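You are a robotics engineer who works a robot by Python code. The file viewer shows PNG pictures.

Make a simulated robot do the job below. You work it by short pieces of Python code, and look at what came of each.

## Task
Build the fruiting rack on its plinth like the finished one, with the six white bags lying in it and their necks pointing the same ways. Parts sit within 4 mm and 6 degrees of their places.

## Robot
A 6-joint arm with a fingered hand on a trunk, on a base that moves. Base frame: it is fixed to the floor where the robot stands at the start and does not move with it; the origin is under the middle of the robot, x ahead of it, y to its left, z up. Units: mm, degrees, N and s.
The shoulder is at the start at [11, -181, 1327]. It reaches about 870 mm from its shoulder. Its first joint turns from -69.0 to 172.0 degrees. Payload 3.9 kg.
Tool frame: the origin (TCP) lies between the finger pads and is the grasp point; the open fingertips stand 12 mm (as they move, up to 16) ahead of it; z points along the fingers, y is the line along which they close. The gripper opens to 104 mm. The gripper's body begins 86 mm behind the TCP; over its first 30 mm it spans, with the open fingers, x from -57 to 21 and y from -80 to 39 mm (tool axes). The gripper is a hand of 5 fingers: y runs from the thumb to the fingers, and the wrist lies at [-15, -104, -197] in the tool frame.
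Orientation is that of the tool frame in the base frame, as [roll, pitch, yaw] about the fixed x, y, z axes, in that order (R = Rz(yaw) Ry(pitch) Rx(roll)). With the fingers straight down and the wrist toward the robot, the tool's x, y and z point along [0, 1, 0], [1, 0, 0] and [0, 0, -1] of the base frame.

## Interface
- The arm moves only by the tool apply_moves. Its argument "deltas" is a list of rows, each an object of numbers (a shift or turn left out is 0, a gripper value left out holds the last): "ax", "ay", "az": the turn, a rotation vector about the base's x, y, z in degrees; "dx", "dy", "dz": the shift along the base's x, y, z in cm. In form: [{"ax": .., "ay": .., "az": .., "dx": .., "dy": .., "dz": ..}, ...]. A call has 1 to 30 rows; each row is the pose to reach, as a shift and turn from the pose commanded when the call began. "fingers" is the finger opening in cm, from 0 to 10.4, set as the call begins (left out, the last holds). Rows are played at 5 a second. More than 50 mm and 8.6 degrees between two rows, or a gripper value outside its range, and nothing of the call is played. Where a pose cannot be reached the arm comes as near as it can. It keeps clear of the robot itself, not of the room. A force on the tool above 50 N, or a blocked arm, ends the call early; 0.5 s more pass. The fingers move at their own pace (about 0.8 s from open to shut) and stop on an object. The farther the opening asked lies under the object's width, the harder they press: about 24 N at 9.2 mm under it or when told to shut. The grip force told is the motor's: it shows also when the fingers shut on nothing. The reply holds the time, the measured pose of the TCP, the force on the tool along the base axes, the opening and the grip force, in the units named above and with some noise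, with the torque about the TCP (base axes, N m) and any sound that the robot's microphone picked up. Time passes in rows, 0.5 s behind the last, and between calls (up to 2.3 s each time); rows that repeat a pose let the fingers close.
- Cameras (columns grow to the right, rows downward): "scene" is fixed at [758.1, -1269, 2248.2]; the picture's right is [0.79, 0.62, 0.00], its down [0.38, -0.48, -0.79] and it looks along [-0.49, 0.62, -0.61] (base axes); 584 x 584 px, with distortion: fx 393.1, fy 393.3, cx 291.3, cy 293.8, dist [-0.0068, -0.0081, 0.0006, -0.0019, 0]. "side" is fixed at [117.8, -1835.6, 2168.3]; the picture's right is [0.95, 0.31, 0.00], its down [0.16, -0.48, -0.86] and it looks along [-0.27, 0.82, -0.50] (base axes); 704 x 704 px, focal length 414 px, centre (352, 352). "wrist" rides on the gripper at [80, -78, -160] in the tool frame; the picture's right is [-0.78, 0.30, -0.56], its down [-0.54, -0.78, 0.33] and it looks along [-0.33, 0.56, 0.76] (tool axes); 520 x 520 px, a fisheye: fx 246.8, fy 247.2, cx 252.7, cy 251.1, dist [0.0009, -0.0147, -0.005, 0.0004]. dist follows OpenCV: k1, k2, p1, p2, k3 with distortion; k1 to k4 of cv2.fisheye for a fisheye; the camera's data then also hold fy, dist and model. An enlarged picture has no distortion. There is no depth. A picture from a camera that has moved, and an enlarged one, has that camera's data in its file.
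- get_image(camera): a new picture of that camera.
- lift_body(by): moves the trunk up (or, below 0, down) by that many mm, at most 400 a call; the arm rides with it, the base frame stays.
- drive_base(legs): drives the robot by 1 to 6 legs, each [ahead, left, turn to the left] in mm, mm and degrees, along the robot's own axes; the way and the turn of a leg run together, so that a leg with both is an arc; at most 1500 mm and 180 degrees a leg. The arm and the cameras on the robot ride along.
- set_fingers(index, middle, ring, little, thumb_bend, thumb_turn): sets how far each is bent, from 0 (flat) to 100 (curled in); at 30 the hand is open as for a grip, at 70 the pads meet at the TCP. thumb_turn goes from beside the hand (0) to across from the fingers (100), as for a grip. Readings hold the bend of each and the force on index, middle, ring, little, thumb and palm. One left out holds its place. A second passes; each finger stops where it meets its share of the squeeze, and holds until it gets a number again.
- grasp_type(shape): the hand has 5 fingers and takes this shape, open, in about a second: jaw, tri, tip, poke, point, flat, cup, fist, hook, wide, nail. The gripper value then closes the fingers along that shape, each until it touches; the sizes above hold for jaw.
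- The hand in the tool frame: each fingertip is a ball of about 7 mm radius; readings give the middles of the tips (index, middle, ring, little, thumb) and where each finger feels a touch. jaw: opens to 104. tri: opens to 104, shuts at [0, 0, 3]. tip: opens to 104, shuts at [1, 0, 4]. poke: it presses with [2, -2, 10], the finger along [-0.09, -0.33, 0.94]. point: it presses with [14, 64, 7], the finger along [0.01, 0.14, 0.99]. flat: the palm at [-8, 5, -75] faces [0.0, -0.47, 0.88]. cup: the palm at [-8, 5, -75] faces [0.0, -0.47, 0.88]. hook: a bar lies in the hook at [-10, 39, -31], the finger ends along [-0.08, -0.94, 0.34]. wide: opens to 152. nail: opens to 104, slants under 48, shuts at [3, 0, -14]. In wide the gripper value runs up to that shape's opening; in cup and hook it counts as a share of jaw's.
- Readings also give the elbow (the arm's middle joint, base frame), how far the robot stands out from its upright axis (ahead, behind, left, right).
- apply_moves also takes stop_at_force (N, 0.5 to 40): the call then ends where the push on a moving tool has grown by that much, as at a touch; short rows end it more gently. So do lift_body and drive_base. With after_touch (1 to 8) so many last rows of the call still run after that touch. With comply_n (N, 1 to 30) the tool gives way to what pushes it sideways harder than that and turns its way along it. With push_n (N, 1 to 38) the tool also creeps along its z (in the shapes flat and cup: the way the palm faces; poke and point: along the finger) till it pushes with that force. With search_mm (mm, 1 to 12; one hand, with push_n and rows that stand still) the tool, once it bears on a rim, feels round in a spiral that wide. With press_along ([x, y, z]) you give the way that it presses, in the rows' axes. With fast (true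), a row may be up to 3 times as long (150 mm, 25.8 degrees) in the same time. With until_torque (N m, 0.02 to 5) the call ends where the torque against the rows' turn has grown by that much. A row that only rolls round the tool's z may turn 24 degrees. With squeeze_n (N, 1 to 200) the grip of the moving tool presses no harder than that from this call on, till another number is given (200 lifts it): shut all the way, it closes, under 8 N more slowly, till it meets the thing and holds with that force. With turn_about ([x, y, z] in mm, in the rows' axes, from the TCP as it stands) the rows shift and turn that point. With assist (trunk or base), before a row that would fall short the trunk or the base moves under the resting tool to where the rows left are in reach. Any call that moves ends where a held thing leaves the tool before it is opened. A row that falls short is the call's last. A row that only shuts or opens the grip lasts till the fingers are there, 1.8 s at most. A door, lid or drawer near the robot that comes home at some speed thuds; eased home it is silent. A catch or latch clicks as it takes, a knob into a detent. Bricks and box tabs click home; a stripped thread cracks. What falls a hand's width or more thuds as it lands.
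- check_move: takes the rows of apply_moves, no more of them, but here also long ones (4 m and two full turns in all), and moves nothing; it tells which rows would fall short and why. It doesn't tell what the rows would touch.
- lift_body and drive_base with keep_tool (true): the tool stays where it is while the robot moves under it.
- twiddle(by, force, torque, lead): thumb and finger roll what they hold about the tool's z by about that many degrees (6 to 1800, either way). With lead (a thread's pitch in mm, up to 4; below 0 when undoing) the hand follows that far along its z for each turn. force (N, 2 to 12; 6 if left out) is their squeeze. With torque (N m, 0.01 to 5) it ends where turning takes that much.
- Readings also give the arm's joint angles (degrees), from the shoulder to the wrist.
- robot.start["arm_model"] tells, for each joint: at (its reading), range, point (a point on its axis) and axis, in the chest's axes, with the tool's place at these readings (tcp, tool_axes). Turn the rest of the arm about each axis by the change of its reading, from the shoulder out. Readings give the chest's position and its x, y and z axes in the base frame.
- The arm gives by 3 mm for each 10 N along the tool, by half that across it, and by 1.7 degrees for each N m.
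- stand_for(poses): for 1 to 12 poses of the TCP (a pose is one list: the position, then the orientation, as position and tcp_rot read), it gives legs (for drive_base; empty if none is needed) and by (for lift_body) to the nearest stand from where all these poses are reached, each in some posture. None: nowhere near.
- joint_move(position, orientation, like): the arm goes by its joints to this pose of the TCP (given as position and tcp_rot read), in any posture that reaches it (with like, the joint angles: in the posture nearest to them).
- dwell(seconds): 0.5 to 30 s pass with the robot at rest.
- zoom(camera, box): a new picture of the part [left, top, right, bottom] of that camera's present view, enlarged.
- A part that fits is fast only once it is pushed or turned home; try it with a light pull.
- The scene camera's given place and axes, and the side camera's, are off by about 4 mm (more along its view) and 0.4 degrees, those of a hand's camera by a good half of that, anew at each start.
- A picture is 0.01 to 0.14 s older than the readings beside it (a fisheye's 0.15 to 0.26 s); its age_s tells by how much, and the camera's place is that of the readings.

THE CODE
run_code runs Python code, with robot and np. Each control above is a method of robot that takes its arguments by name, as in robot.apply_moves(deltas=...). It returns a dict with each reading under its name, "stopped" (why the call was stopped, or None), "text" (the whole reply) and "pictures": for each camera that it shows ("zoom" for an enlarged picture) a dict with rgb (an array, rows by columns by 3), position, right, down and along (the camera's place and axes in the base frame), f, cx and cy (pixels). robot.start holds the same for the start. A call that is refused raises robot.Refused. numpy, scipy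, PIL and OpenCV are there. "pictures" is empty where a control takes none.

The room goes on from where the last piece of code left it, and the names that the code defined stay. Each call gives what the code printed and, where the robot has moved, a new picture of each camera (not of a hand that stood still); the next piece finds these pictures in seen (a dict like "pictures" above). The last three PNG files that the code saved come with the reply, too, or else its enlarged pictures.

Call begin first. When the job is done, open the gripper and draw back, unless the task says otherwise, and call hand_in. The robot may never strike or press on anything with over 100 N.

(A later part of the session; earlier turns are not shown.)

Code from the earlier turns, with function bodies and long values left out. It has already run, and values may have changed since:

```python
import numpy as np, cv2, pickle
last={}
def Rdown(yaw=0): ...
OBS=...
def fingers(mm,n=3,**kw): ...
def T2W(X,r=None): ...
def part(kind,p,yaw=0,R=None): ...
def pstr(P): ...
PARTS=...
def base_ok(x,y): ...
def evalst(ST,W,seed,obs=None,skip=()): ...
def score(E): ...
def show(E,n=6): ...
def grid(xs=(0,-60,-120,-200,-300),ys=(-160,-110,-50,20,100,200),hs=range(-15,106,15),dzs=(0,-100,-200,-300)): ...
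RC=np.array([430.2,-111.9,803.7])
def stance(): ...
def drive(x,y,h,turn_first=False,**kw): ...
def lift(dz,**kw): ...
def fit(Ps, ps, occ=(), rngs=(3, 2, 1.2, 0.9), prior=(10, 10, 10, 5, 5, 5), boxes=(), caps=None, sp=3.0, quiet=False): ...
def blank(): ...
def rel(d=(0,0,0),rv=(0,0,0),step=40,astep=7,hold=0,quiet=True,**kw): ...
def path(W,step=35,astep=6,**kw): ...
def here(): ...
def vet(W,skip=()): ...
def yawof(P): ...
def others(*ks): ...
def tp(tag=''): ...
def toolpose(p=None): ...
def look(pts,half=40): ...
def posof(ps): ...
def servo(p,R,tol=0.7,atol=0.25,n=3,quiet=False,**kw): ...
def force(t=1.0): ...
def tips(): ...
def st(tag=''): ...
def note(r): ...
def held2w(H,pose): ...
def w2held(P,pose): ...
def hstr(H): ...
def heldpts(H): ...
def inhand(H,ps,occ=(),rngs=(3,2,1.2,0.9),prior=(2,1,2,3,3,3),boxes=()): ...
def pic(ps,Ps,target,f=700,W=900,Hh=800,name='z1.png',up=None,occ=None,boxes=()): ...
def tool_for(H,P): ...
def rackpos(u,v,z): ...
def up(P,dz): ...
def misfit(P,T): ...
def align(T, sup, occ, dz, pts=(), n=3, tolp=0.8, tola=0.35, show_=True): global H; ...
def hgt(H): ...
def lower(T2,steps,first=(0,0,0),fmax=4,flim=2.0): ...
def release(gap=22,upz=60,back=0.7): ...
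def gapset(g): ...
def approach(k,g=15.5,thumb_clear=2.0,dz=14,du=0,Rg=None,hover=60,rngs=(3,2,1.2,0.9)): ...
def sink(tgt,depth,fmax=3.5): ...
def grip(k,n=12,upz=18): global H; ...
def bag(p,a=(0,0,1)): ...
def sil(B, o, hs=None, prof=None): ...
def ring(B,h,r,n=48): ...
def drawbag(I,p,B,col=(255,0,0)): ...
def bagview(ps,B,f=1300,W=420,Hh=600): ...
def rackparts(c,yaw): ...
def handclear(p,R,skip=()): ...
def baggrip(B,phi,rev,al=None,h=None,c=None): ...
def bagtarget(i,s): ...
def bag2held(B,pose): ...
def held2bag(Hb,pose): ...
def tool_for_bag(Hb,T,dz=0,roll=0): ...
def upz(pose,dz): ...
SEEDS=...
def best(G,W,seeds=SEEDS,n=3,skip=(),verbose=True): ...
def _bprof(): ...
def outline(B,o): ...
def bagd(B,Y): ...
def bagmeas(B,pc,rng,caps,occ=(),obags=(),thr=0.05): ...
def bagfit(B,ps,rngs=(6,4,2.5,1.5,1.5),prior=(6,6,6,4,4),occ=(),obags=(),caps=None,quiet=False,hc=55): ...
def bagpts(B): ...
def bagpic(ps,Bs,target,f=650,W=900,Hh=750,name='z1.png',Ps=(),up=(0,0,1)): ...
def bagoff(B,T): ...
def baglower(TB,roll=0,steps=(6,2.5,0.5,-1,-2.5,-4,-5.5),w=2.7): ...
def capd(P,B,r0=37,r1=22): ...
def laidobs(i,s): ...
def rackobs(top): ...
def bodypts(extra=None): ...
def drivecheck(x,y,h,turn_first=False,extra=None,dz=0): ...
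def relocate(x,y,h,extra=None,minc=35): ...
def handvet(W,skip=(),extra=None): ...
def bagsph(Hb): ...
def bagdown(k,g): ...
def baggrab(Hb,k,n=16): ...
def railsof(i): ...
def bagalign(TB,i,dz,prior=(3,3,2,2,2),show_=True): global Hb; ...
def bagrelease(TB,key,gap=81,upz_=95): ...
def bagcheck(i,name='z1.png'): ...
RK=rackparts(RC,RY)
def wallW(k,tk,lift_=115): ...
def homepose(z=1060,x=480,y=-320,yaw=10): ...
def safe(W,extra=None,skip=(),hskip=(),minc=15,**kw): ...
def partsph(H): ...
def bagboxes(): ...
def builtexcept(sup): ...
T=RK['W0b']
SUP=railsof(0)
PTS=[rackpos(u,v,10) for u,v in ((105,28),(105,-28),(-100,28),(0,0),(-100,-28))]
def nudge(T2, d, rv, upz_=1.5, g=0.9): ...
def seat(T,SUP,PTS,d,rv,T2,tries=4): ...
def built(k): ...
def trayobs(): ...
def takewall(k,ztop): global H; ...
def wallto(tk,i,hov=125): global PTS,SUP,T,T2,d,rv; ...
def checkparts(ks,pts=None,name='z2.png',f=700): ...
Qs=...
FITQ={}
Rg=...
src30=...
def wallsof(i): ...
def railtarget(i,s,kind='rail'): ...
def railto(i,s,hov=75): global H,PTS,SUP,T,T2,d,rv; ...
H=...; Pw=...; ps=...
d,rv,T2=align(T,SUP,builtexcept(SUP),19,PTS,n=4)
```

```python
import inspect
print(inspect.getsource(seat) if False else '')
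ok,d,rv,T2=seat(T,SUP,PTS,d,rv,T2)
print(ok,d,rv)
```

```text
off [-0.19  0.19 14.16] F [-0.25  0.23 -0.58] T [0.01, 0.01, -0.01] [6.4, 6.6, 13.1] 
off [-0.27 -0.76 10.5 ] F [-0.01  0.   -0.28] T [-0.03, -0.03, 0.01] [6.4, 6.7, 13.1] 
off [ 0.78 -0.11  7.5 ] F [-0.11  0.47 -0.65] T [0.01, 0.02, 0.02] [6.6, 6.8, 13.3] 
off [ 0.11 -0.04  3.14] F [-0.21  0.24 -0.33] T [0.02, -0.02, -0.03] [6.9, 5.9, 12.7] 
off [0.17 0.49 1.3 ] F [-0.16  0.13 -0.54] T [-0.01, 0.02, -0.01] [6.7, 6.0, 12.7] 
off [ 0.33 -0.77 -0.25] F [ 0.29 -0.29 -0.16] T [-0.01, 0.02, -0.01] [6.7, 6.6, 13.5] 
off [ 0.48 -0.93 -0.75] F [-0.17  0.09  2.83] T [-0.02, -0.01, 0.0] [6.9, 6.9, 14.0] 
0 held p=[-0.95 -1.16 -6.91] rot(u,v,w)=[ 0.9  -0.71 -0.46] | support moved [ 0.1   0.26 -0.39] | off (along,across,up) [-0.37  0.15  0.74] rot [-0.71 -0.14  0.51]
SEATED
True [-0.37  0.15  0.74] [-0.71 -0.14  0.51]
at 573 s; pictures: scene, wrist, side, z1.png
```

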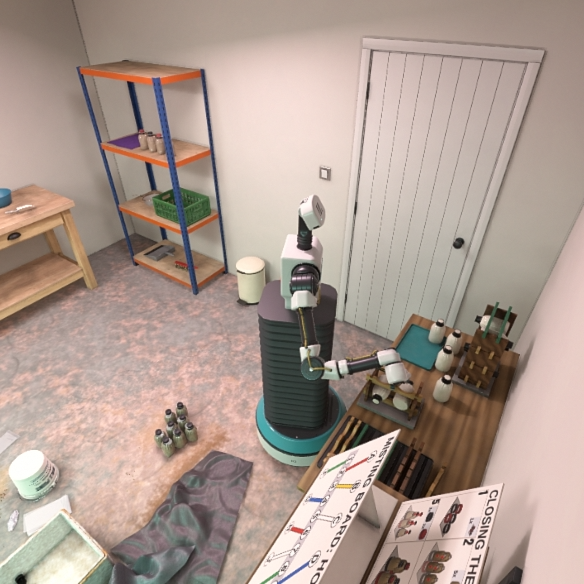

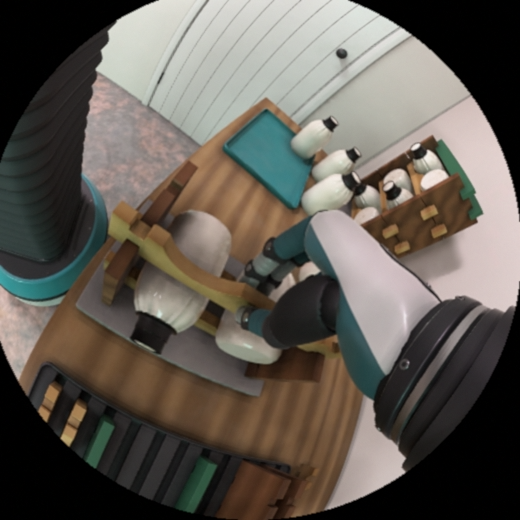

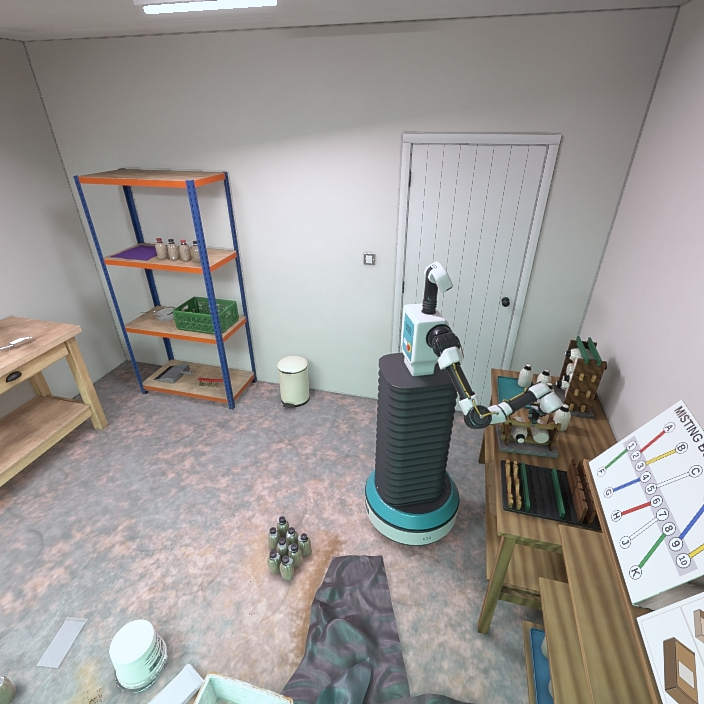

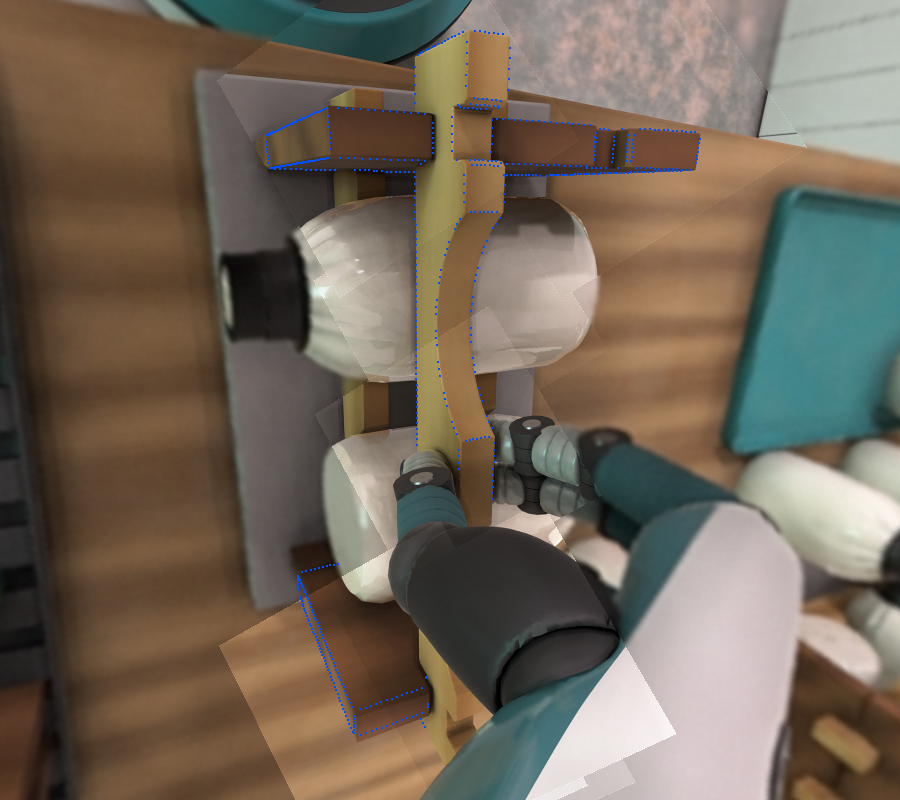

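```python
release(22,90); built('R1a')
import inspect,types
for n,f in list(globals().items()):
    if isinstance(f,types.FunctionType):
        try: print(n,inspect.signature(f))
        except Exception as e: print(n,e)
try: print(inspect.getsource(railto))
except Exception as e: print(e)
print(OBS.keys()); print(PARTS.keys())
```

```text
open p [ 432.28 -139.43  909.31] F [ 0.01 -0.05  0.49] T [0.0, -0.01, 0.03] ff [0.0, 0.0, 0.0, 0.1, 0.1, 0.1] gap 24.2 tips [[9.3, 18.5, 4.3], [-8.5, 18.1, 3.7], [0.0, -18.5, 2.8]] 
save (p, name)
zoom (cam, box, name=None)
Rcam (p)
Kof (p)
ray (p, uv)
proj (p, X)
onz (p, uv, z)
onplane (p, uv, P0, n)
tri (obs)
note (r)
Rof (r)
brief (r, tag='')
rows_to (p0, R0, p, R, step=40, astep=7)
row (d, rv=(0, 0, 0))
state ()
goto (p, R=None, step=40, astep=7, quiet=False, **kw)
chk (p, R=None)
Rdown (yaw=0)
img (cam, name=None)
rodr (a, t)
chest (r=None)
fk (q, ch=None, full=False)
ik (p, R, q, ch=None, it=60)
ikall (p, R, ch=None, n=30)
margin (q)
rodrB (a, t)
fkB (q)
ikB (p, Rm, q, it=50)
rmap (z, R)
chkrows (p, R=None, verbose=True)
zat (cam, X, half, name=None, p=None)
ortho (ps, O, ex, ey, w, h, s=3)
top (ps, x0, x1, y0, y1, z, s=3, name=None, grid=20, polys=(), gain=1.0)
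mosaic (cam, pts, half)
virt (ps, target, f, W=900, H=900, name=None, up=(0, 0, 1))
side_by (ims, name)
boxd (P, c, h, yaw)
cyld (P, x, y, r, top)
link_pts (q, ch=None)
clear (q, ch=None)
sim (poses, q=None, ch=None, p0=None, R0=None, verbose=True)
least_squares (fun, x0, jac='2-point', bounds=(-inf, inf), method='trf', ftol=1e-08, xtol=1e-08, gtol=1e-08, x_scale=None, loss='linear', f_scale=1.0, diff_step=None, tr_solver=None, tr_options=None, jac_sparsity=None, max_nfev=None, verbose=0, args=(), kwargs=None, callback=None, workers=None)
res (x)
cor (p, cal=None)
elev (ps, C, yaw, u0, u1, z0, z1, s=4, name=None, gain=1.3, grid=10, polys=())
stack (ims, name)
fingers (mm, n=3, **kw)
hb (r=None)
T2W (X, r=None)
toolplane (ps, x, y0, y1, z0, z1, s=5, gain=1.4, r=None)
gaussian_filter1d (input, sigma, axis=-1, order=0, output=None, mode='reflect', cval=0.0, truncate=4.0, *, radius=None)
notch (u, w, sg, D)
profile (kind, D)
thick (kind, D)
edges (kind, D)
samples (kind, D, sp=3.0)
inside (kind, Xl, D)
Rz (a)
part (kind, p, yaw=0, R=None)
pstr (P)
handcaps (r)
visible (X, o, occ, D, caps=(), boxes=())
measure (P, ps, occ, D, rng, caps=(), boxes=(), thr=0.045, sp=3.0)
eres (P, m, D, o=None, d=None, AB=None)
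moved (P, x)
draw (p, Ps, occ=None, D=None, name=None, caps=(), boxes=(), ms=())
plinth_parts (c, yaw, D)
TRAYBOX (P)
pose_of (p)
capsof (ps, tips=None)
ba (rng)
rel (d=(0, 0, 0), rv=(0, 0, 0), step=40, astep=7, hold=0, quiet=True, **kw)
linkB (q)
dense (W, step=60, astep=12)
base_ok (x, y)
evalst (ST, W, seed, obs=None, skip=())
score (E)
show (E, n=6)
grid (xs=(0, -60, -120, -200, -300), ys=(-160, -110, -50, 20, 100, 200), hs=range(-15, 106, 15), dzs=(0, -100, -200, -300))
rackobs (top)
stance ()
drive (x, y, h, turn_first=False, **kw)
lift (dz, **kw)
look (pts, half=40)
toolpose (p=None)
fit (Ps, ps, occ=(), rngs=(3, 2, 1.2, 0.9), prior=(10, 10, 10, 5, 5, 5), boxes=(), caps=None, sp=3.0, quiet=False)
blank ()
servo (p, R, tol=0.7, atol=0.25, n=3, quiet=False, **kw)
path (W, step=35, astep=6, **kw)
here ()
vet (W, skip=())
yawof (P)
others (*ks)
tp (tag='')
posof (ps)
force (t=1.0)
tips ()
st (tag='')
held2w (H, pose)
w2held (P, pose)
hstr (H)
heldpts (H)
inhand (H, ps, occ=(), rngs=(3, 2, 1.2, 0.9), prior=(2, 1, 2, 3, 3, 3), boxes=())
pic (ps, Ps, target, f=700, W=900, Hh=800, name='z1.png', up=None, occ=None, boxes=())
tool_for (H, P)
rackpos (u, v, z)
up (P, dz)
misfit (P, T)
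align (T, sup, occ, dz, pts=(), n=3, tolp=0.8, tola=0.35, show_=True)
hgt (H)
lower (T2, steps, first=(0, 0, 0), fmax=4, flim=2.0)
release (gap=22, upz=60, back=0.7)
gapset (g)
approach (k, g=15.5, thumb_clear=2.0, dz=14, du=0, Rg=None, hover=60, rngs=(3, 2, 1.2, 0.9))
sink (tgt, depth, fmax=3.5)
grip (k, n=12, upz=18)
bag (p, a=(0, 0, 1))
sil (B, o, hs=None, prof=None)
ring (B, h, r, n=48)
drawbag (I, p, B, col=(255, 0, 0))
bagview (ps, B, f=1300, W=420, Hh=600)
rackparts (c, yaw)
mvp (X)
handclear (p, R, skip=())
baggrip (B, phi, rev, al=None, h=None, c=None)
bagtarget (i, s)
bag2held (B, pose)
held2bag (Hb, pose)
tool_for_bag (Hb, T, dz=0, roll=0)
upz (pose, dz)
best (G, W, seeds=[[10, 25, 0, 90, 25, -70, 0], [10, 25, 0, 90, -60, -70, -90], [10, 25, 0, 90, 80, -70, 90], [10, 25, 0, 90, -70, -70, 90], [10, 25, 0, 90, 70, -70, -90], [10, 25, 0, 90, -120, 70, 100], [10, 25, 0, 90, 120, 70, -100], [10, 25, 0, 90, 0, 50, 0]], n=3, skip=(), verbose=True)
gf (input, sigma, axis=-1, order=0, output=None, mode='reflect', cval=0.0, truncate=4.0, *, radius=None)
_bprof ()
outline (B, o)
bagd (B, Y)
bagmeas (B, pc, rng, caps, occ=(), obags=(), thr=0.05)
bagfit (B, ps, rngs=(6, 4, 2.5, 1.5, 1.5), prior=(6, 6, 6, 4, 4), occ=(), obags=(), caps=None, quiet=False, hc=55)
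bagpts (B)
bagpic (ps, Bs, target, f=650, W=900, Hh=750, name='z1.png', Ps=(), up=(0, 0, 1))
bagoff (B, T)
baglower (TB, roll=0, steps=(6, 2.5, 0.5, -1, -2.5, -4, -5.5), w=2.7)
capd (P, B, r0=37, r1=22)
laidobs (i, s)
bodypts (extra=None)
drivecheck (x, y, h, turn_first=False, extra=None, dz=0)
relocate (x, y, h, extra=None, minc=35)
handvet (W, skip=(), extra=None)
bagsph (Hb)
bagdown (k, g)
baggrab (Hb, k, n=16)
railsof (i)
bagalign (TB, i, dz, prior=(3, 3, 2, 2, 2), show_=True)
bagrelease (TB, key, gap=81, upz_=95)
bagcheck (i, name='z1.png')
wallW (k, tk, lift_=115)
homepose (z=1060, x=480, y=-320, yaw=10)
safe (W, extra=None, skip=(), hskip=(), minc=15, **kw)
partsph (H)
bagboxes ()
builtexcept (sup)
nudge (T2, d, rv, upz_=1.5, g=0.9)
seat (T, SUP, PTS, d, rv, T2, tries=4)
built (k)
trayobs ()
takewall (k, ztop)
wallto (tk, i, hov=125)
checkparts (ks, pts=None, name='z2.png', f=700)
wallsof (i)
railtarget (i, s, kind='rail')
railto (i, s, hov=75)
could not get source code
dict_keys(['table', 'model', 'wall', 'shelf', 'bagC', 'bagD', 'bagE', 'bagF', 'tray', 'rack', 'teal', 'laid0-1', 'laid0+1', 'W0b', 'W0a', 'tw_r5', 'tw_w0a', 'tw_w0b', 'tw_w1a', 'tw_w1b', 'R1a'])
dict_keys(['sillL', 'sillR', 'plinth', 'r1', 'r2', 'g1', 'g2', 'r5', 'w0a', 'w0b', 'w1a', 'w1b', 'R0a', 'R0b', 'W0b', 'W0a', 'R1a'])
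at 579 s; pictures: scene, wrist, side
```

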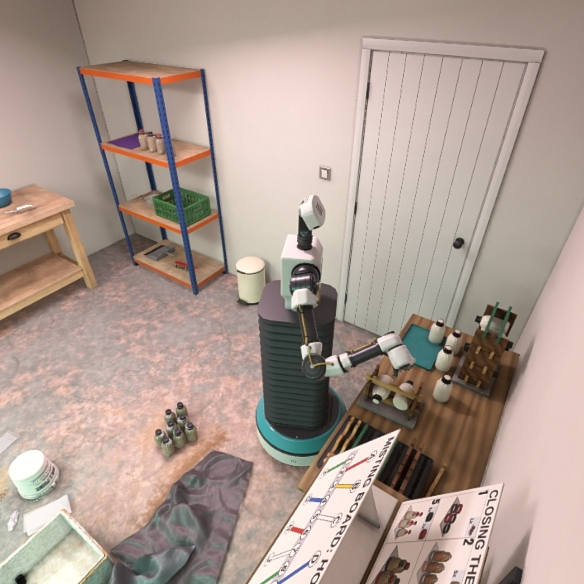

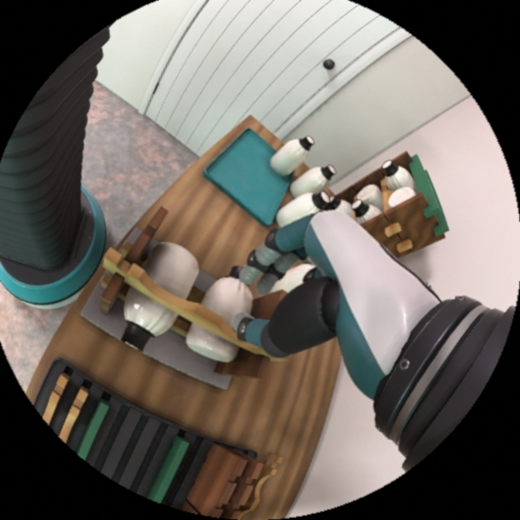

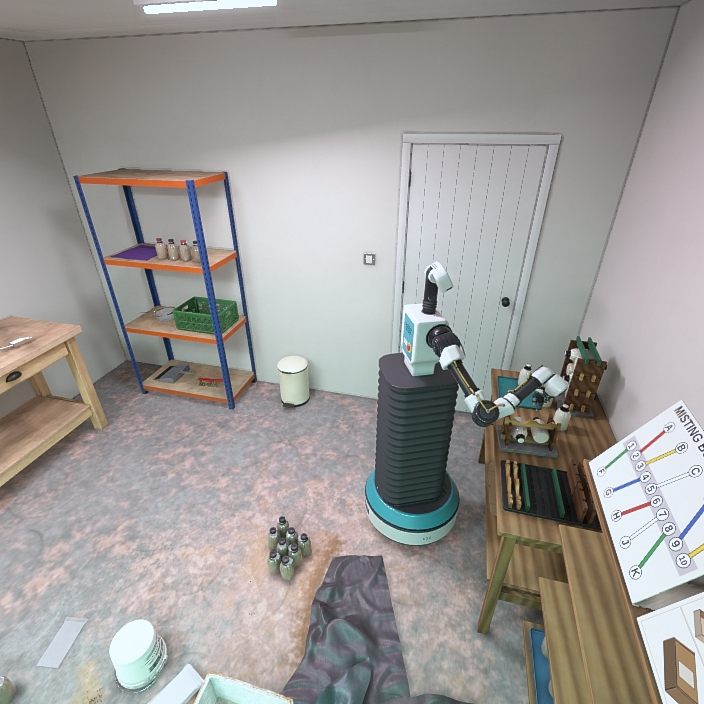

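```python
Qs=checkparts(['R1a','W0a','W0b'])
print(stance(), here()[0], homepose())
P=PARTS['r5']; print(pstr(P))
W=[(P['p']+[0,0,150],Rdown(3.5)),(P['p']+[0,0,5],Rdown(3.5))]
E=best(grid(xs=(8,0,-30),ys=(-150,-110,-80),hs=(15,20,25,30),dzs=(-39,-56,-80)),W,seeds=SEEDS[:1],skip=('tw_r5',))
```

```text
R1a off [ 0.04  0.12 -0.36] [-0.1  -0.31  0.35]
W0a off [ 0.31  0.15 -1.23] [-0.13 -0.11  0.19]
W0b off [-0.3  -0.69 -0.2 ] [ 0.44 -0.03 -0.32]
[-103.3  -58.3   30.   -38.1] [ 434.3 -140.  1000.7] (array([ 472.39,  -95.43, 1060.  ]), Rotation.from_matrix(array([[-0.64,  0.77,  0.  ],
                            [ 0.77,  0.64,  0.  ],
                            [ 0.  ,  0.  , -1.  ]])))
rail p=[ 732.28 -382.44  791.94] yaw 87.78 pitch -0.02 roll -0.23
st [   8. -110.   30.  -56.] score 1.34 mg 49 cl 47 sv 69 self 127 [ 19.  51.  79.  37. -66.  19.] [ 22.  38.  55.  31. -47.   8.]
st [   8. -150.   30.  -39.] score 1.34 mg 47 cl 47 sv 72 self 111 [ 21.  44.  79.  30. -68.  20.] [ 24.  33.  54.  24. -47.  10.]
st [   8. -150.   25.  -56.] score 1.34 mg 42 cl 47 sv 72 self 102 [ 31.  35.  75.  24. -73.  13.] [ 31.  28.  52.  20. -49.   6.]
at 580 s; pictures: scene, wrist, side, z2.png
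```

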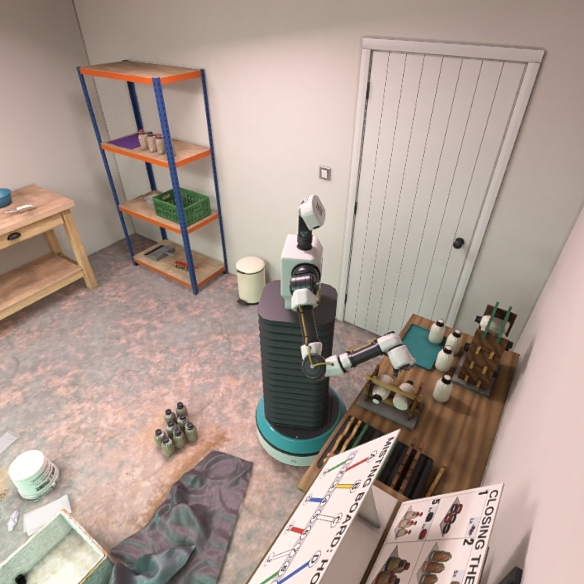

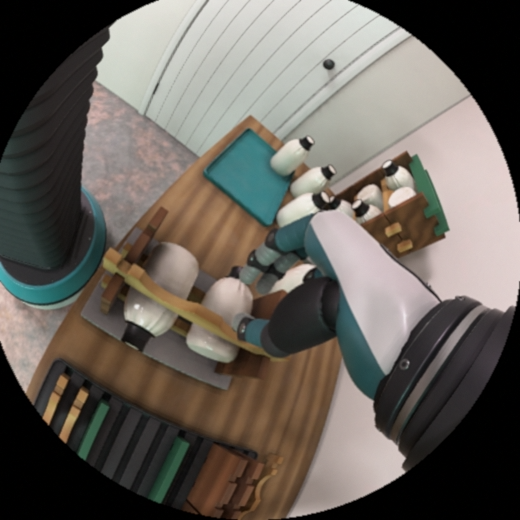

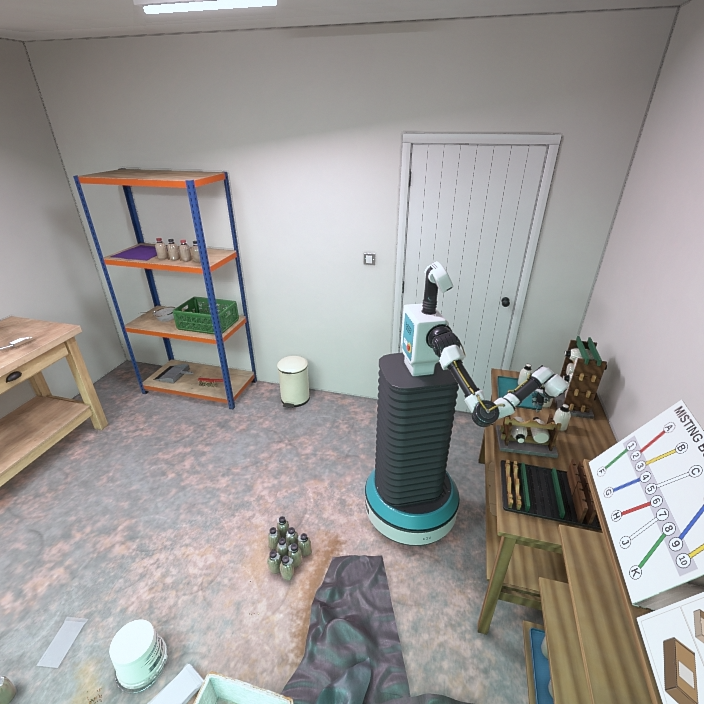

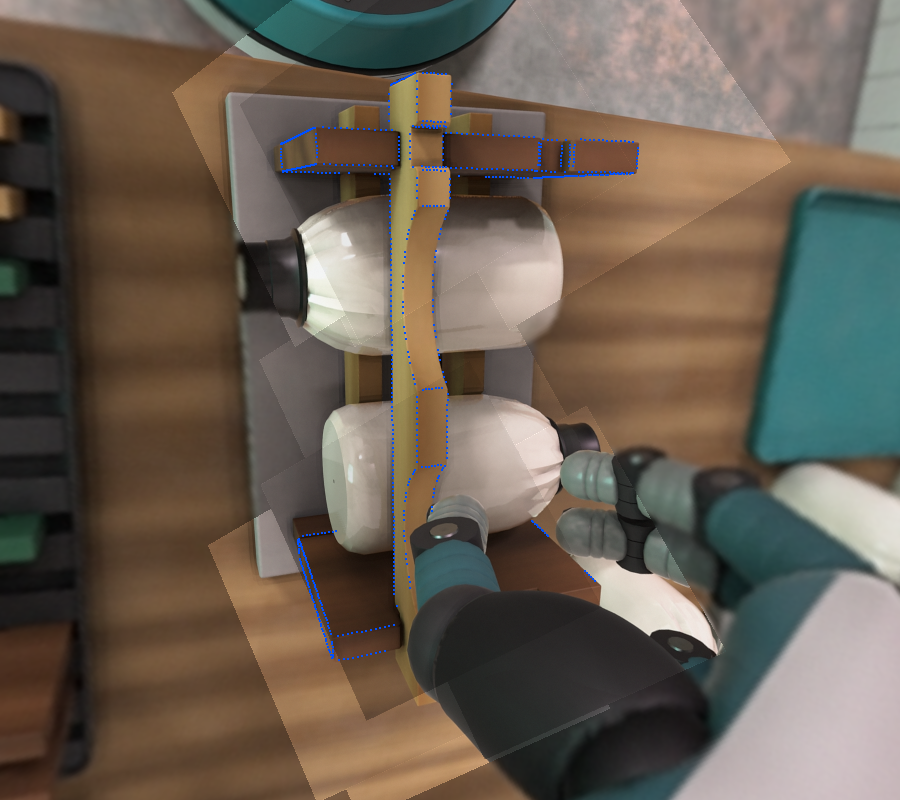

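```python
print(safe([homepose(1060)]))
print(relocate(3,-135,28))
print(stance())
lift(-12)
P=PARTS['r5']
print(safe([(P['p']+[0,0,170],Rdown(3.5))]))
ps=look([P['p']+[0,-110,0],P['p'],P['p']+[0,110,0]],40)
Q=fit([P],ps,occ=[PARTS[k] for k in ('w0a','w0b','w1a','w1b')],rngs=(5,3,2,1.2))
print(Q, FITQ)
```

```text
st [-103.  -58.   30.  -38.] score 1.07 mg 16 cl 159 sv 60 self 114 [ 15.  54. 107.  89. -88. -47.] [ 22.  34. 120.  40. -99.  10.]
every row is in reach
hand clearance (72, 'R1a', 0, [434.0, -140.0, 1001.0])
 pos [ 471.7  -94.1 1059.7] rot [179.7  -0.6 129.7] F [ 0.1 -0.2  0. ] T [0.01, 0.02, -0.02] gap 24.2 ff 0.1 stop: None
{'stopped': None, 'text': "clock: 582.4\nposition: [471.7, -94.1, 1059.7]\ntcp_rot: [179.7, -0.6, 129.7]\nforce: [0.1, -0.2, 0.0]\ntorque: [0.01, 0.02, -0.02]\nfinger_gap: 24.2\nfinger_force: 0.1\nshape: tri\nbend: [61.0, 62.0, 95.0, 97.0, 61.0, 100.0]\nfinger forces: [0.1, 0.0, 0.0, 0.0, 0.0, 0.0]\nfingertips: [[9.3, 18.5, 4.3], [-8.5, 18.1, 3.7], [-24.3, -6.9, -55.6], [-37.4, -7.8, -62.1], [0.0, -18.5, 2.8]]\njoint angles: [23.8, 32.6, 0.0, 121.0, 38.5, -100.7, 10.2]\nelbow: [203.7, -299.2, 1046.6]\njoints allow a turn about the tool's z of: [80.0, -70.0]\ntrunk travel left (down, up): [-391.0, 66.0]\nrobot x, y, heading: [-103.3, -58.3, 30.0]\nstands out: [540.0, 307.0, 291.0, 436.0]\nchest position: [-124.6, -76.7, 1288.5]\nchest axes: [[0.8665, 0.4989, -0.0135], [-0.4989, 0.8666, 0.003], [0.0132, 0.0042, 0.9999]]", 'clock': 582.4, 'position': [471.7, -94.1, 1059.7], 'tcp_rot': [179.7, -0.6, 129.7], 'force': [0.1, -0.2, 0.0], 'torque': [0.01, 0.02, -0.02], 'finger_gap': 24.2, 'finger_force': 0.1, 'shape': 'tri', 'bend': [61.0, 62.0, 95.0, 97.0, 61.0, 100.0], 'finger forces': [0.1, 0.0, 0.0, 0.0, 0.0, 0.0], 'fingertips': [[9.3, 18.5,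 4.3], [-8.5, 18.1, 3.7], [-24.3, -6.9, -55.6], [-37.4, -7.8, -62.1], [0.0, -18.5, 2.8]], 'joint angles': [23.8, 32.6, 0.0, 121.0, 38.5, -100.7, 10.2], 'elbow': [203.7, -299.2, 1046.6], "joints allow a turn about the tool's z of": [80.0, -70.0], 'trunk travel left (down, up)': [-391.0, 66.0], 'robot x, y, heading': [-103.3, -58.3, 30.0], 'stands out': [540.0, 307.0, 291.0, 436.0], 'chest position': [-124.6, -76.7, 1288.5], 'chest axes': [[0.8665, 0.4989, -0.0135], [-0.4989, 0.8666, 0.003], [0.0132, 0.0042, 0.9999]], 'pictures': {}}
drive clearance (131, 'R1a') True tool ends at [ 576.4  -190.85 1059.7 ]
drive [3.0, -138.8, 27.9] pos [ 574.2 -191.9 1060.9] rot [179.8  -0.3 127.9] F [ 0.  -0.5  0.3] T [0.01, -0.01, -0.01] gap 24.2 ff 0.0 stop: None
None
[   3.  -138.8   27.9  -39.3]
lift [-19.2, -154.0, 1313.4] pos [ 574.7 -191.3 1087.1] rot [179.9  -0.4 127.9] F [ 1.2 -0.7  0.4] T [-0.01, 0.01, 0.03] gap 24.2 ff 0.0 stop: None
st [   3. -139.   28.  -13.] score 1.00 mg 15 cl 182 sv 68 self 110 [  23.   33.  121.   39. -100.   10.] [ 26.  40.  74.  28. -67.  15.]
every row is in reach
hand clearance (101, 'wall', 12, [732.0, -382.0, 962.0])
 pos [ 732.  -381.9  962.1] rot [-179.9    0.2   93.6] F [0.5 0.  0.3] T [-0.02, 0.04, 0.0] gap 24.2 ff 0.0 stop: None
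{'stopped': None, 'text': "clock: 587.8\nposition: [732.0, -381.9, 962.1]\ntcp_rot: [-179.9, 0.2, 93.6]\nforce: [0.5, 0.0, 0.3]\ntorque: [-0.02, 0.04, 0.0]\nfinger_gap: 24.2\nfinger_force: 0.0\nshape: tri\nbend: [61.0, 62.0, 95.0, 97.0, 61.0, 100.0]\nfinger forces: [0.1, 0.1, 0.0, 0.0, 0.1, 0.0]\nfingertips: [[9.3, 18.5, 4.3], [-8.5, 18.1, 3.7], [-24.3, -6.9, -55.6], [-37.4, -7.8, -62.1], [0.0, -18.5, 2.8]]\njoint angles: [26.7, 40.1, 0.0, 74.7, 27.1, -68.5, 14.7]\nelbow: [321.6, -415.0, 1101.2]\njoints allow a turn about the tool's z of: [90.0, -50.0]\ntrunk travel left (down, up): [-418.0, 39.0]\nrobot x, y, heading: [3.0, -138.8, 27.9]\nstands out: [583.0, 321.0, 284.0, 624.0]\nchest position: [-19.5, -153.2, 1313.5]\nchest axes: [[0.8834, 0.4685, -0.006], [-0.4685, 0.8835, 0.0037], [0.0071, -0.0004, 1.0]]", 'clock': 587.8, 'position': [732.0, -381.9, 962.1], 'tcp_rot': [-179.9, 0.2, 93.6], 'force': [0.5, 0.0, 0.3], 'torque': [-0.02, 0.04, 0.0], 'finger_gap': 24.2, 'finger_force': 0.0, 'shape': 'tri', 'bend': [61.0, 62.0, 95.0, 97.0, 61.0, 100.0], 'finger forces': [0.1, 0.1, 0.0, 0.0, 0.1, 0.0], 'fingertips': [[9.3, 18.5, 4.3], [-8.5, 18.1, 3.7], [-24.3, -6.9, -55.6], [-37.4, -7.8, -62.1], [0.0, -18.5, 2.8]], 'joint angles': [26.7, 40.1, 0.0, 74.7, 27.1, -68.5, 14.7], 'elbow': [321.6, -415.0, 1101.2], "joints allow a turn about the tool's z of": [90.0, -50.0], 'trunk travel left (down, up)': [-418.0, 39.0], 'robot x, y, heading': [3.0, -138.8, 27.9], 'stands out': [583.0, 321.0, 284.0, 624.0], 'chest position': [-19.5, -153.2, 1313.5], 'chest axes': [[0.8834, 0.4685, -0.006], [-0.4685, 0.8835, 0.0037], [0.0071, -0.0004, 1.0]], 'pictures': {}}
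fit n 280 inl 0.91 med 0.09 x [ 0.91  0.42  0.69 -0.71 -0.08 -0.07] sd [0.1  0.13 0.43 0.18 0.26 0.07] 
    rail p=[ 731.9  -381.52  792.63] yaw 87.71 pitch -0.10 roll -0.94
[{'kind': 'rail', 'p': array([ 731.9 , -381.52,  792.63]), 'R': array([[ 0.04, -1.  , -0.02],
       [ 1.  ,  0.04, -0.  ],
       [ 0.  , -0.02,  1.  ]])}] {'n': 280, 'inl': 0.9071428571428571, 'x': array([ 0.91,  0.42,  0.69, -0.71, -0.08, -0.07])}
at 588 s; pictures: scene, wrist, side, 1494_zoom.png, 1495_zoom.png, 1496_zoom.png
```

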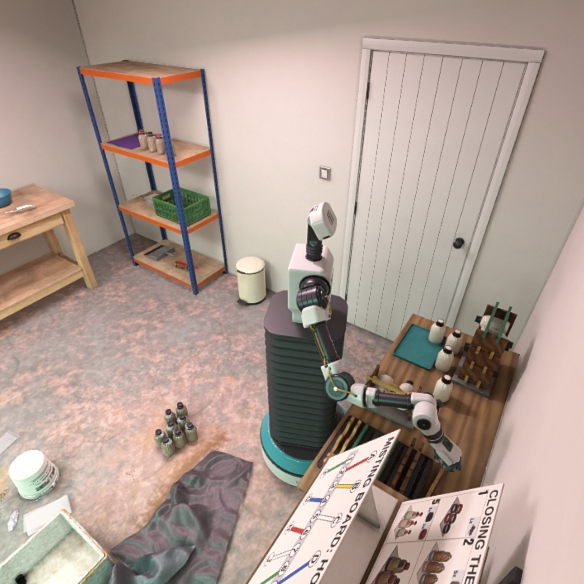

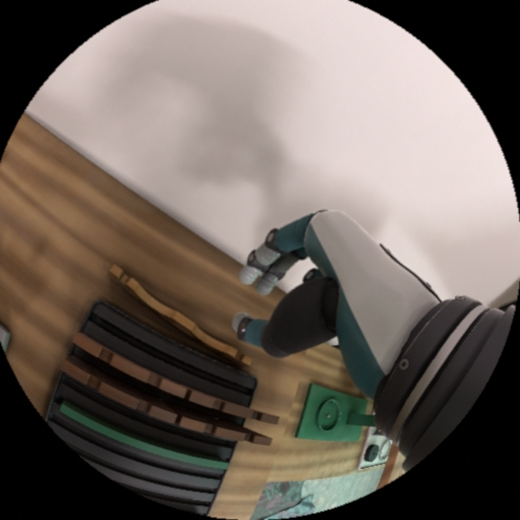

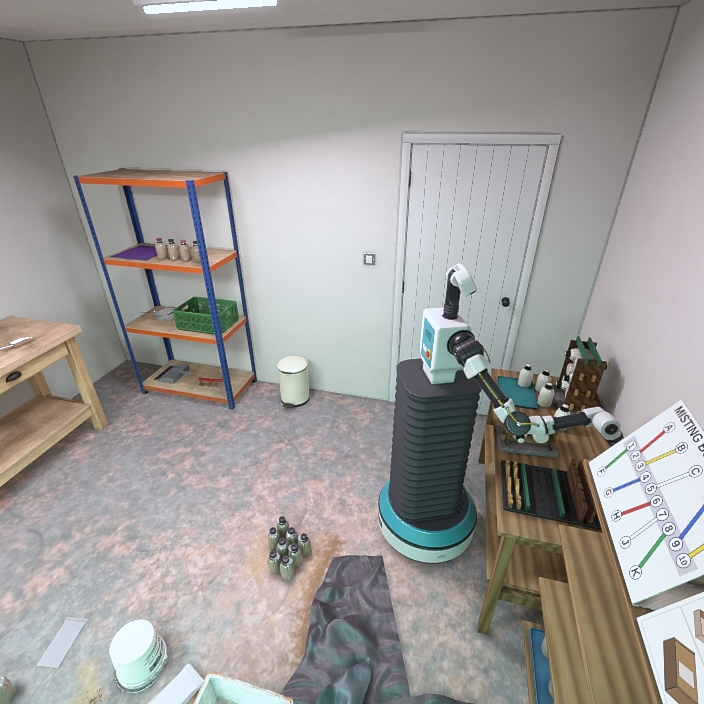

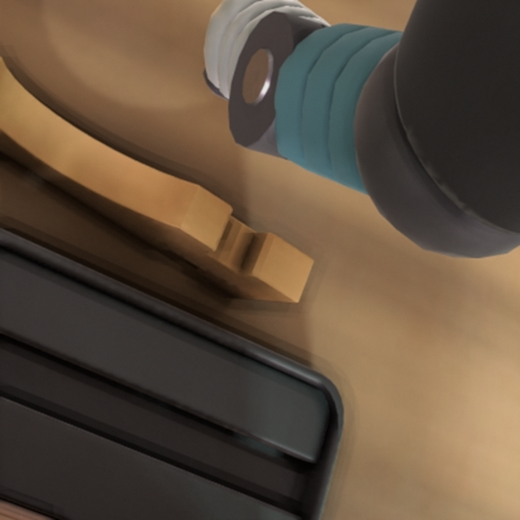

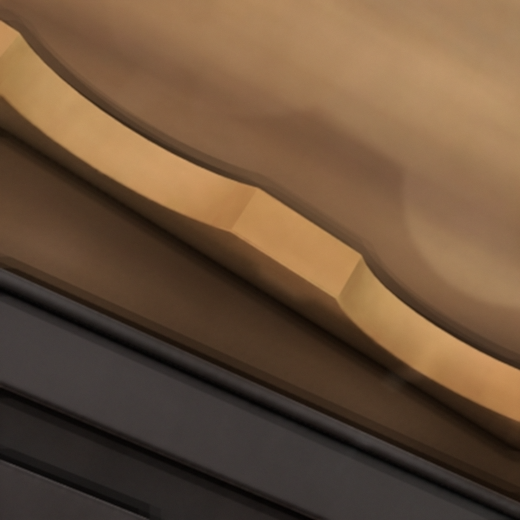

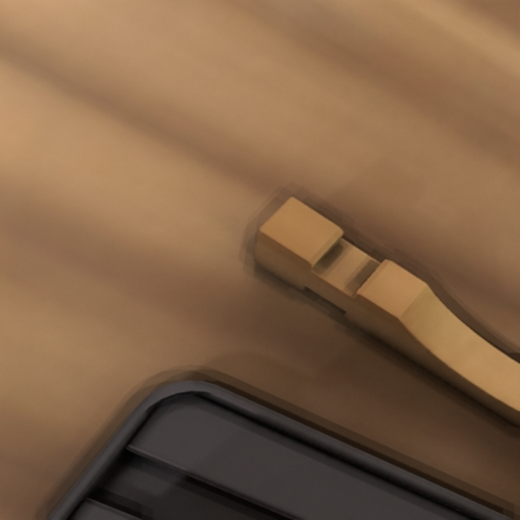

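```python
lift(-48)
P=PARTS['r5']
_=vet([(P['p']+[0,0,90],Rdown(-2.2)),(P['p']+[0,0,0],Rdown(-2.2))],skip=('tw_r5',))
_=safe([(P['p']+[0,0,90],Rdown(-2.2))],hskip=('tw_r5',))
tgt,Rg=approach('r5',g=20,thumb_clear=None)
print(tgt,Rg.as_euler('xyz',degrees=True))
```

```text
lift [-17.0, -152.2, 1281.6] pos [ 732.  -381.8  928.1] rot [180.    0.2  93.6] F [-0.6  1.6  0.7] T [0.0, 0.01, -0.02] gap 24.2 ff 0.2 stop: None
st [   3. -139.   28.  -45.] score 1.20 mg 47 cl 42 sv 67 self 107 [ 26.  40.  74.  28. -67.  14.] [ 29.  30.  49.  18. -46.  14.]
every row is in reach
st [   3. -139.   28.  -45.] score 1.80 mg 48 cl 132 sv 90 self 122 [ 26.  40.  74.  28. -67.  14.] [ 26.  36.  68.  21. -62.  19.]
every row is in reach
hand clearance (61, 'tw_w1a', 0, [732.0, -382.0, 882.0])
 pos [ 732.7 -383.3  880.4] rot [-179.6    0.1   88. ] F [-0.7  0.8 -0.1] T [-0.02, -0.03, 0.03] gap 24.2 ff 0.1 stop: None
 pos [ 731.6 -382.1  815.7] rot [179.8   0.2  87.5] F [-0.3  0.2 -0.6] T [-0.01, 0.0, -0.01] gap 24.2 ff 0.0 stop: None
real gap 19.8 [[8.8, 16.4, 4.3], [-9.3, 17.3, 3.7], [0.2, -17.4, 2.8]]
fit n 166 inl 0.93 med 0.12 x [ 0.73 -0.03 -0.42 -0.67  0.04 -0.08] sd [0.09 0.13 0.3  0.18 0.19 0.07] 
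    rail p=[ 732.34 -381.71  791.52] yaw 87.70 pitch 0.02 roll -0.90
servo 3 at [ 733.   -382.57  806.22] err [-0.16  0.84 -0.7 ] [0.07 0.15 0.19] F [0.2, 0.5, 0.3]
[ 732.84 -381.73  791.52] [180.    0.   87.7]
at 597 s; pictures: scene, wrist, side, z1.png
```

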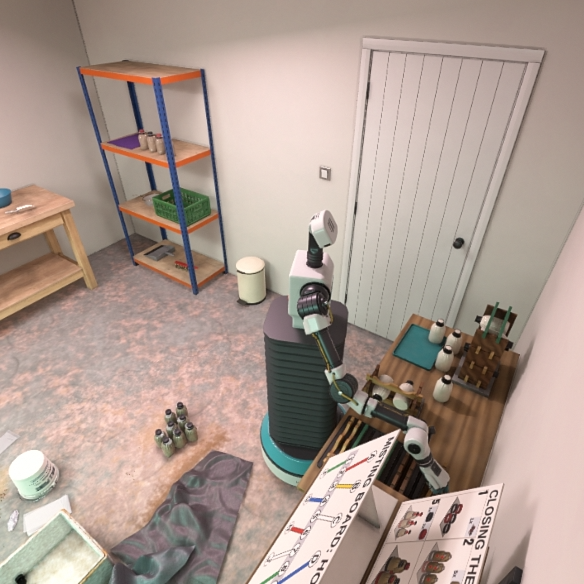

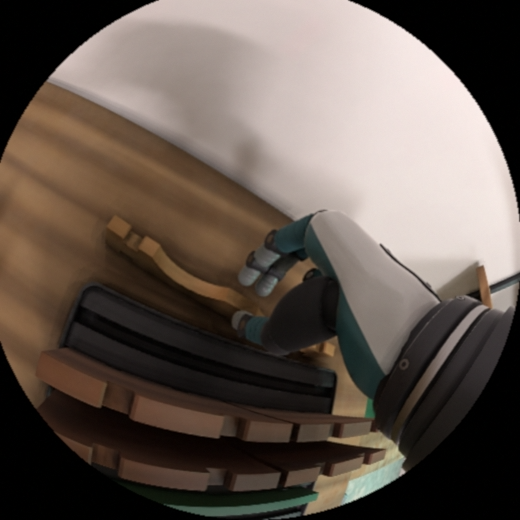

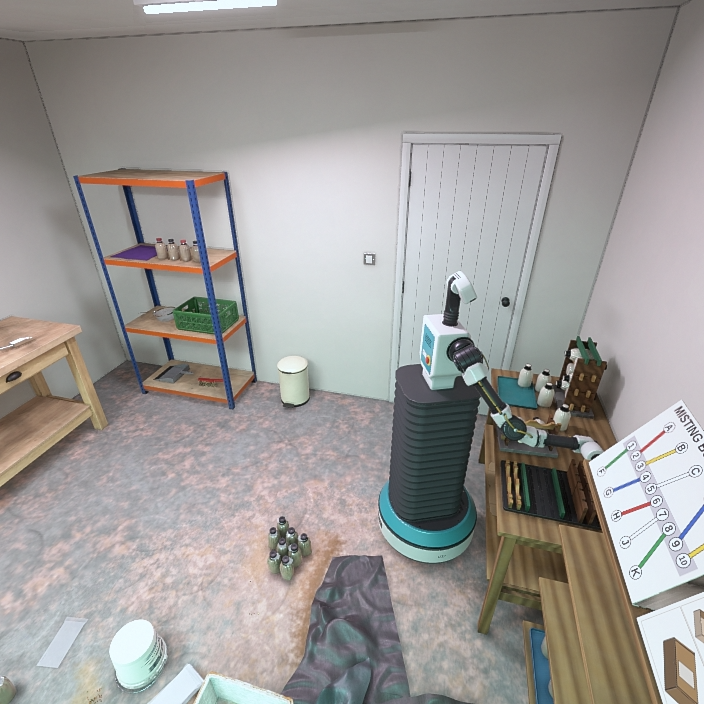

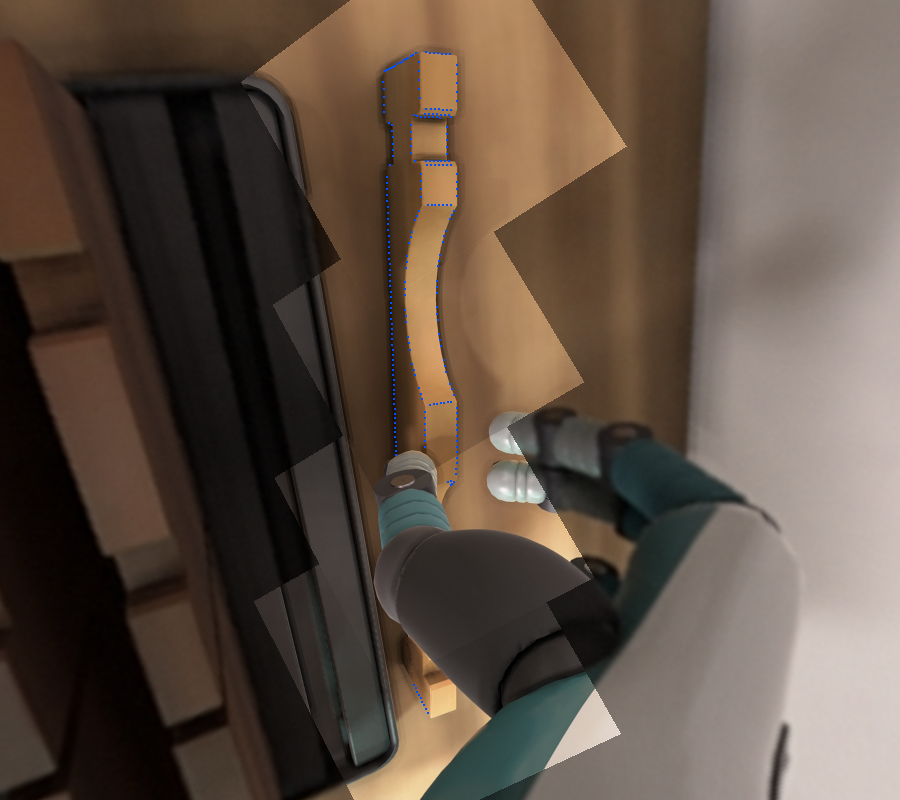

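```python
r=sink(tgt,7)
st('sunk')
fingers(0,7,squeeze_n=5)
st('soft')
H=grip('r5',13)
print(hstr(H))
```

```text
sink [ 0.89 -0.6   4.29] F [ 0.09 -0.07  0.09] [0.1, 0.0, 0.0, 0.0, 0.0, 0.0] 
sink [ 0.83 -0.65 -1.57] F [-0.31  0.05 -0.14] [0.1, 0.1, 0.1, 0.1, 0.0, 0.0] 
sink [ 0.09  0.4  -6.67] F [-0.07 -0.13 -0.01] [0.1, 0.1, 0.1, 0.0, 0.1, 0.0] 
sunk p [ 732.93 -381.33  784.84] F [-0.07 -0.13 -0.01] T [0.01, 0.01, 0.0] ff [0.1, 0.1, 0.1, 0.0, 0.1, 0.0] gap 18.6 tips [[8.8, 16.4, 4.3], [-9.3, 17.3, 3.7], [0.2, -17.4, 2.8]] 
soft p [ 732.89 -381.38  784.85] F [0.08 0.17 0.29] T [-0.03, 0.02, 0.02] ff [2.9, 3.6, 0.1, 0.1, 6.2, 0.1] gap 5.6 tips [[8.5, 10.5, 3.9], [-8.6, 10.7, 4.1], [-0.4, -11.4, 3.1]] 
shut p [ 732.87 -381.49  784.74] F [ 0.26 -0.12 -0.15] T [0.0, 0.01, -0.01] ff [7.3, 7.0, 0.0, 0.0, 14.3, 0.0] gap 5.2 tips [[8.5, 10.5, 3.9], [-8.6, 10.7, 4.1], [-0.1, -11.0, 3.4]] 
touch ['touch: [[8.5, 5.1, 4.0], [-8.9, 5.6, 4.7], -, -, [0.1, -5.8, 3.4]]']
 p [ 731.17 -381.96  788.73] F [-0.25  0.15 -0.49] T [0.0, -0.02, 0.0] ff [7.4, 7.1, 0.0, 0.0, 14.3, 0.1] gap 5.2 tips [[8.5, 10.5, 3.9], [-8.6, 10.7, 4.1], [-0.1, -11.0, 3.4]] 
 p [ 731.82 -381.6   803.37] F [-0.04 -0.1   0.13] T [-0.01, 0.0, 0.01] ff [7.2, 6.7, 0.0, 0.0, 14.0, 0.0] gap 5.5 tips [[8.5, 10.5, 3.9], [-8.6, 10.7, 4.1], [-0.1, -11.0, 3.4]] 
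Traceback (most recent call last):
  File "code97", line 6, in <module>
    print(hstr(H))
          ~~~~^^^
TypeError: 'bool' object is not subscriptable
at 610 s; pictures: scene, wrist, side
```

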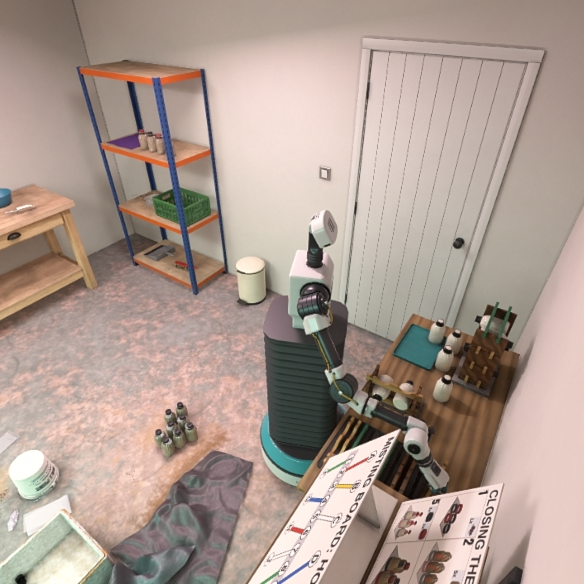

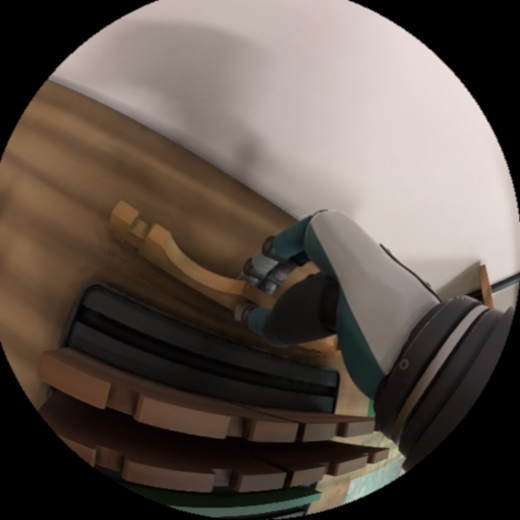

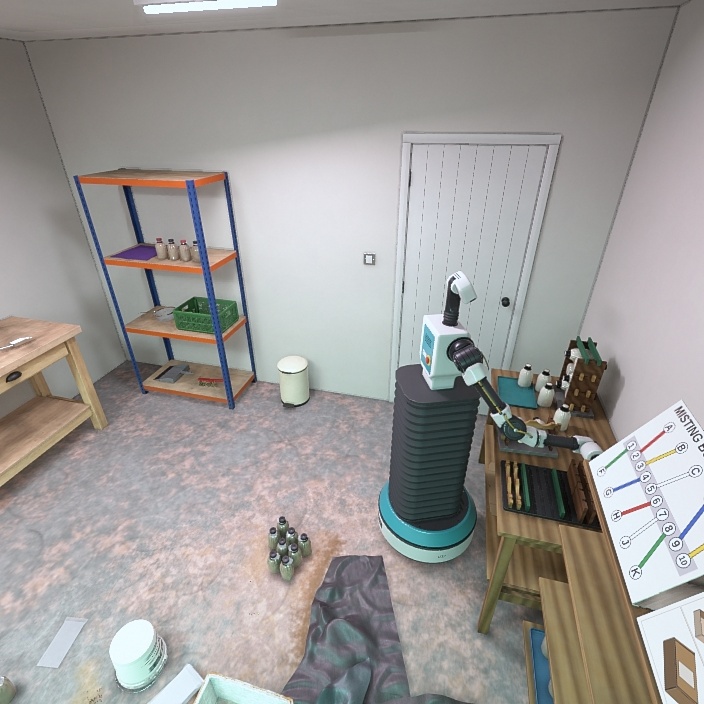

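```python
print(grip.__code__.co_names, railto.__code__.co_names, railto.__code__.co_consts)
print('r5' in PARTS, 'tw_r5' in OBS)
tp0=toolpose(); print(tp0)
P5=part('rail',np.array([732.34,-381.71,791.52]),87.7)
pose=(np.array([732.87,-381.49,784.74]),tp0[1])
H=w2held(P5,pose); print(hstr(H))
PARTS.pop('r5',None); OBS.pop('tw_r5',None)
_=safe([upz(here(),230)],extra=partsph(H),minc=5)
ps=look(heldpts(H),40)
H2=inhand(H,ps); print(type(H2), FITQ)
```

```text
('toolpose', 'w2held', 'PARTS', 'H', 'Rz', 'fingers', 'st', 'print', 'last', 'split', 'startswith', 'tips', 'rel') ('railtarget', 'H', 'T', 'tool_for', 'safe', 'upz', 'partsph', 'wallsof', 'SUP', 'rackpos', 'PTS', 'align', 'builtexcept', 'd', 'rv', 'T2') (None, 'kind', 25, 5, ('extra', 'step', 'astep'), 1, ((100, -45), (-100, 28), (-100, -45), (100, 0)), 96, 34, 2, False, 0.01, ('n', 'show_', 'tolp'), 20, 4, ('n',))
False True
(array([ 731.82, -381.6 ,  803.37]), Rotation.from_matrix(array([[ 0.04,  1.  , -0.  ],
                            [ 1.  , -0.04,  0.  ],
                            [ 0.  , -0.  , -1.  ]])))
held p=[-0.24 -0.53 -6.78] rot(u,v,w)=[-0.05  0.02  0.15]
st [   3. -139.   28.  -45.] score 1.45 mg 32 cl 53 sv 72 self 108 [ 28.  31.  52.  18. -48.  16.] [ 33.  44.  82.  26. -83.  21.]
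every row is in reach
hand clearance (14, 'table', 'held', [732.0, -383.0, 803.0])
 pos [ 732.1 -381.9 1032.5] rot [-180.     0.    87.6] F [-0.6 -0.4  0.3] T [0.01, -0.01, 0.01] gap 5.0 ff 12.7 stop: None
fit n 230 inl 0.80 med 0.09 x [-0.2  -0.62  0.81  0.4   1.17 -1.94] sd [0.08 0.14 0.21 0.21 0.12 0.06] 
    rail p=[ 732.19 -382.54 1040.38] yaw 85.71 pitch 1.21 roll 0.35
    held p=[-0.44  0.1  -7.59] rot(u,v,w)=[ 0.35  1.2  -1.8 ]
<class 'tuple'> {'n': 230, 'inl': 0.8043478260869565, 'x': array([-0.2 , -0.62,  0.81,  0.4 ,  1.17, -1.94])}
at 612 s; pictures: scene, wrist, side, 1545_zoom.png, 1546_zoom.png, 1547_zoom.png
```

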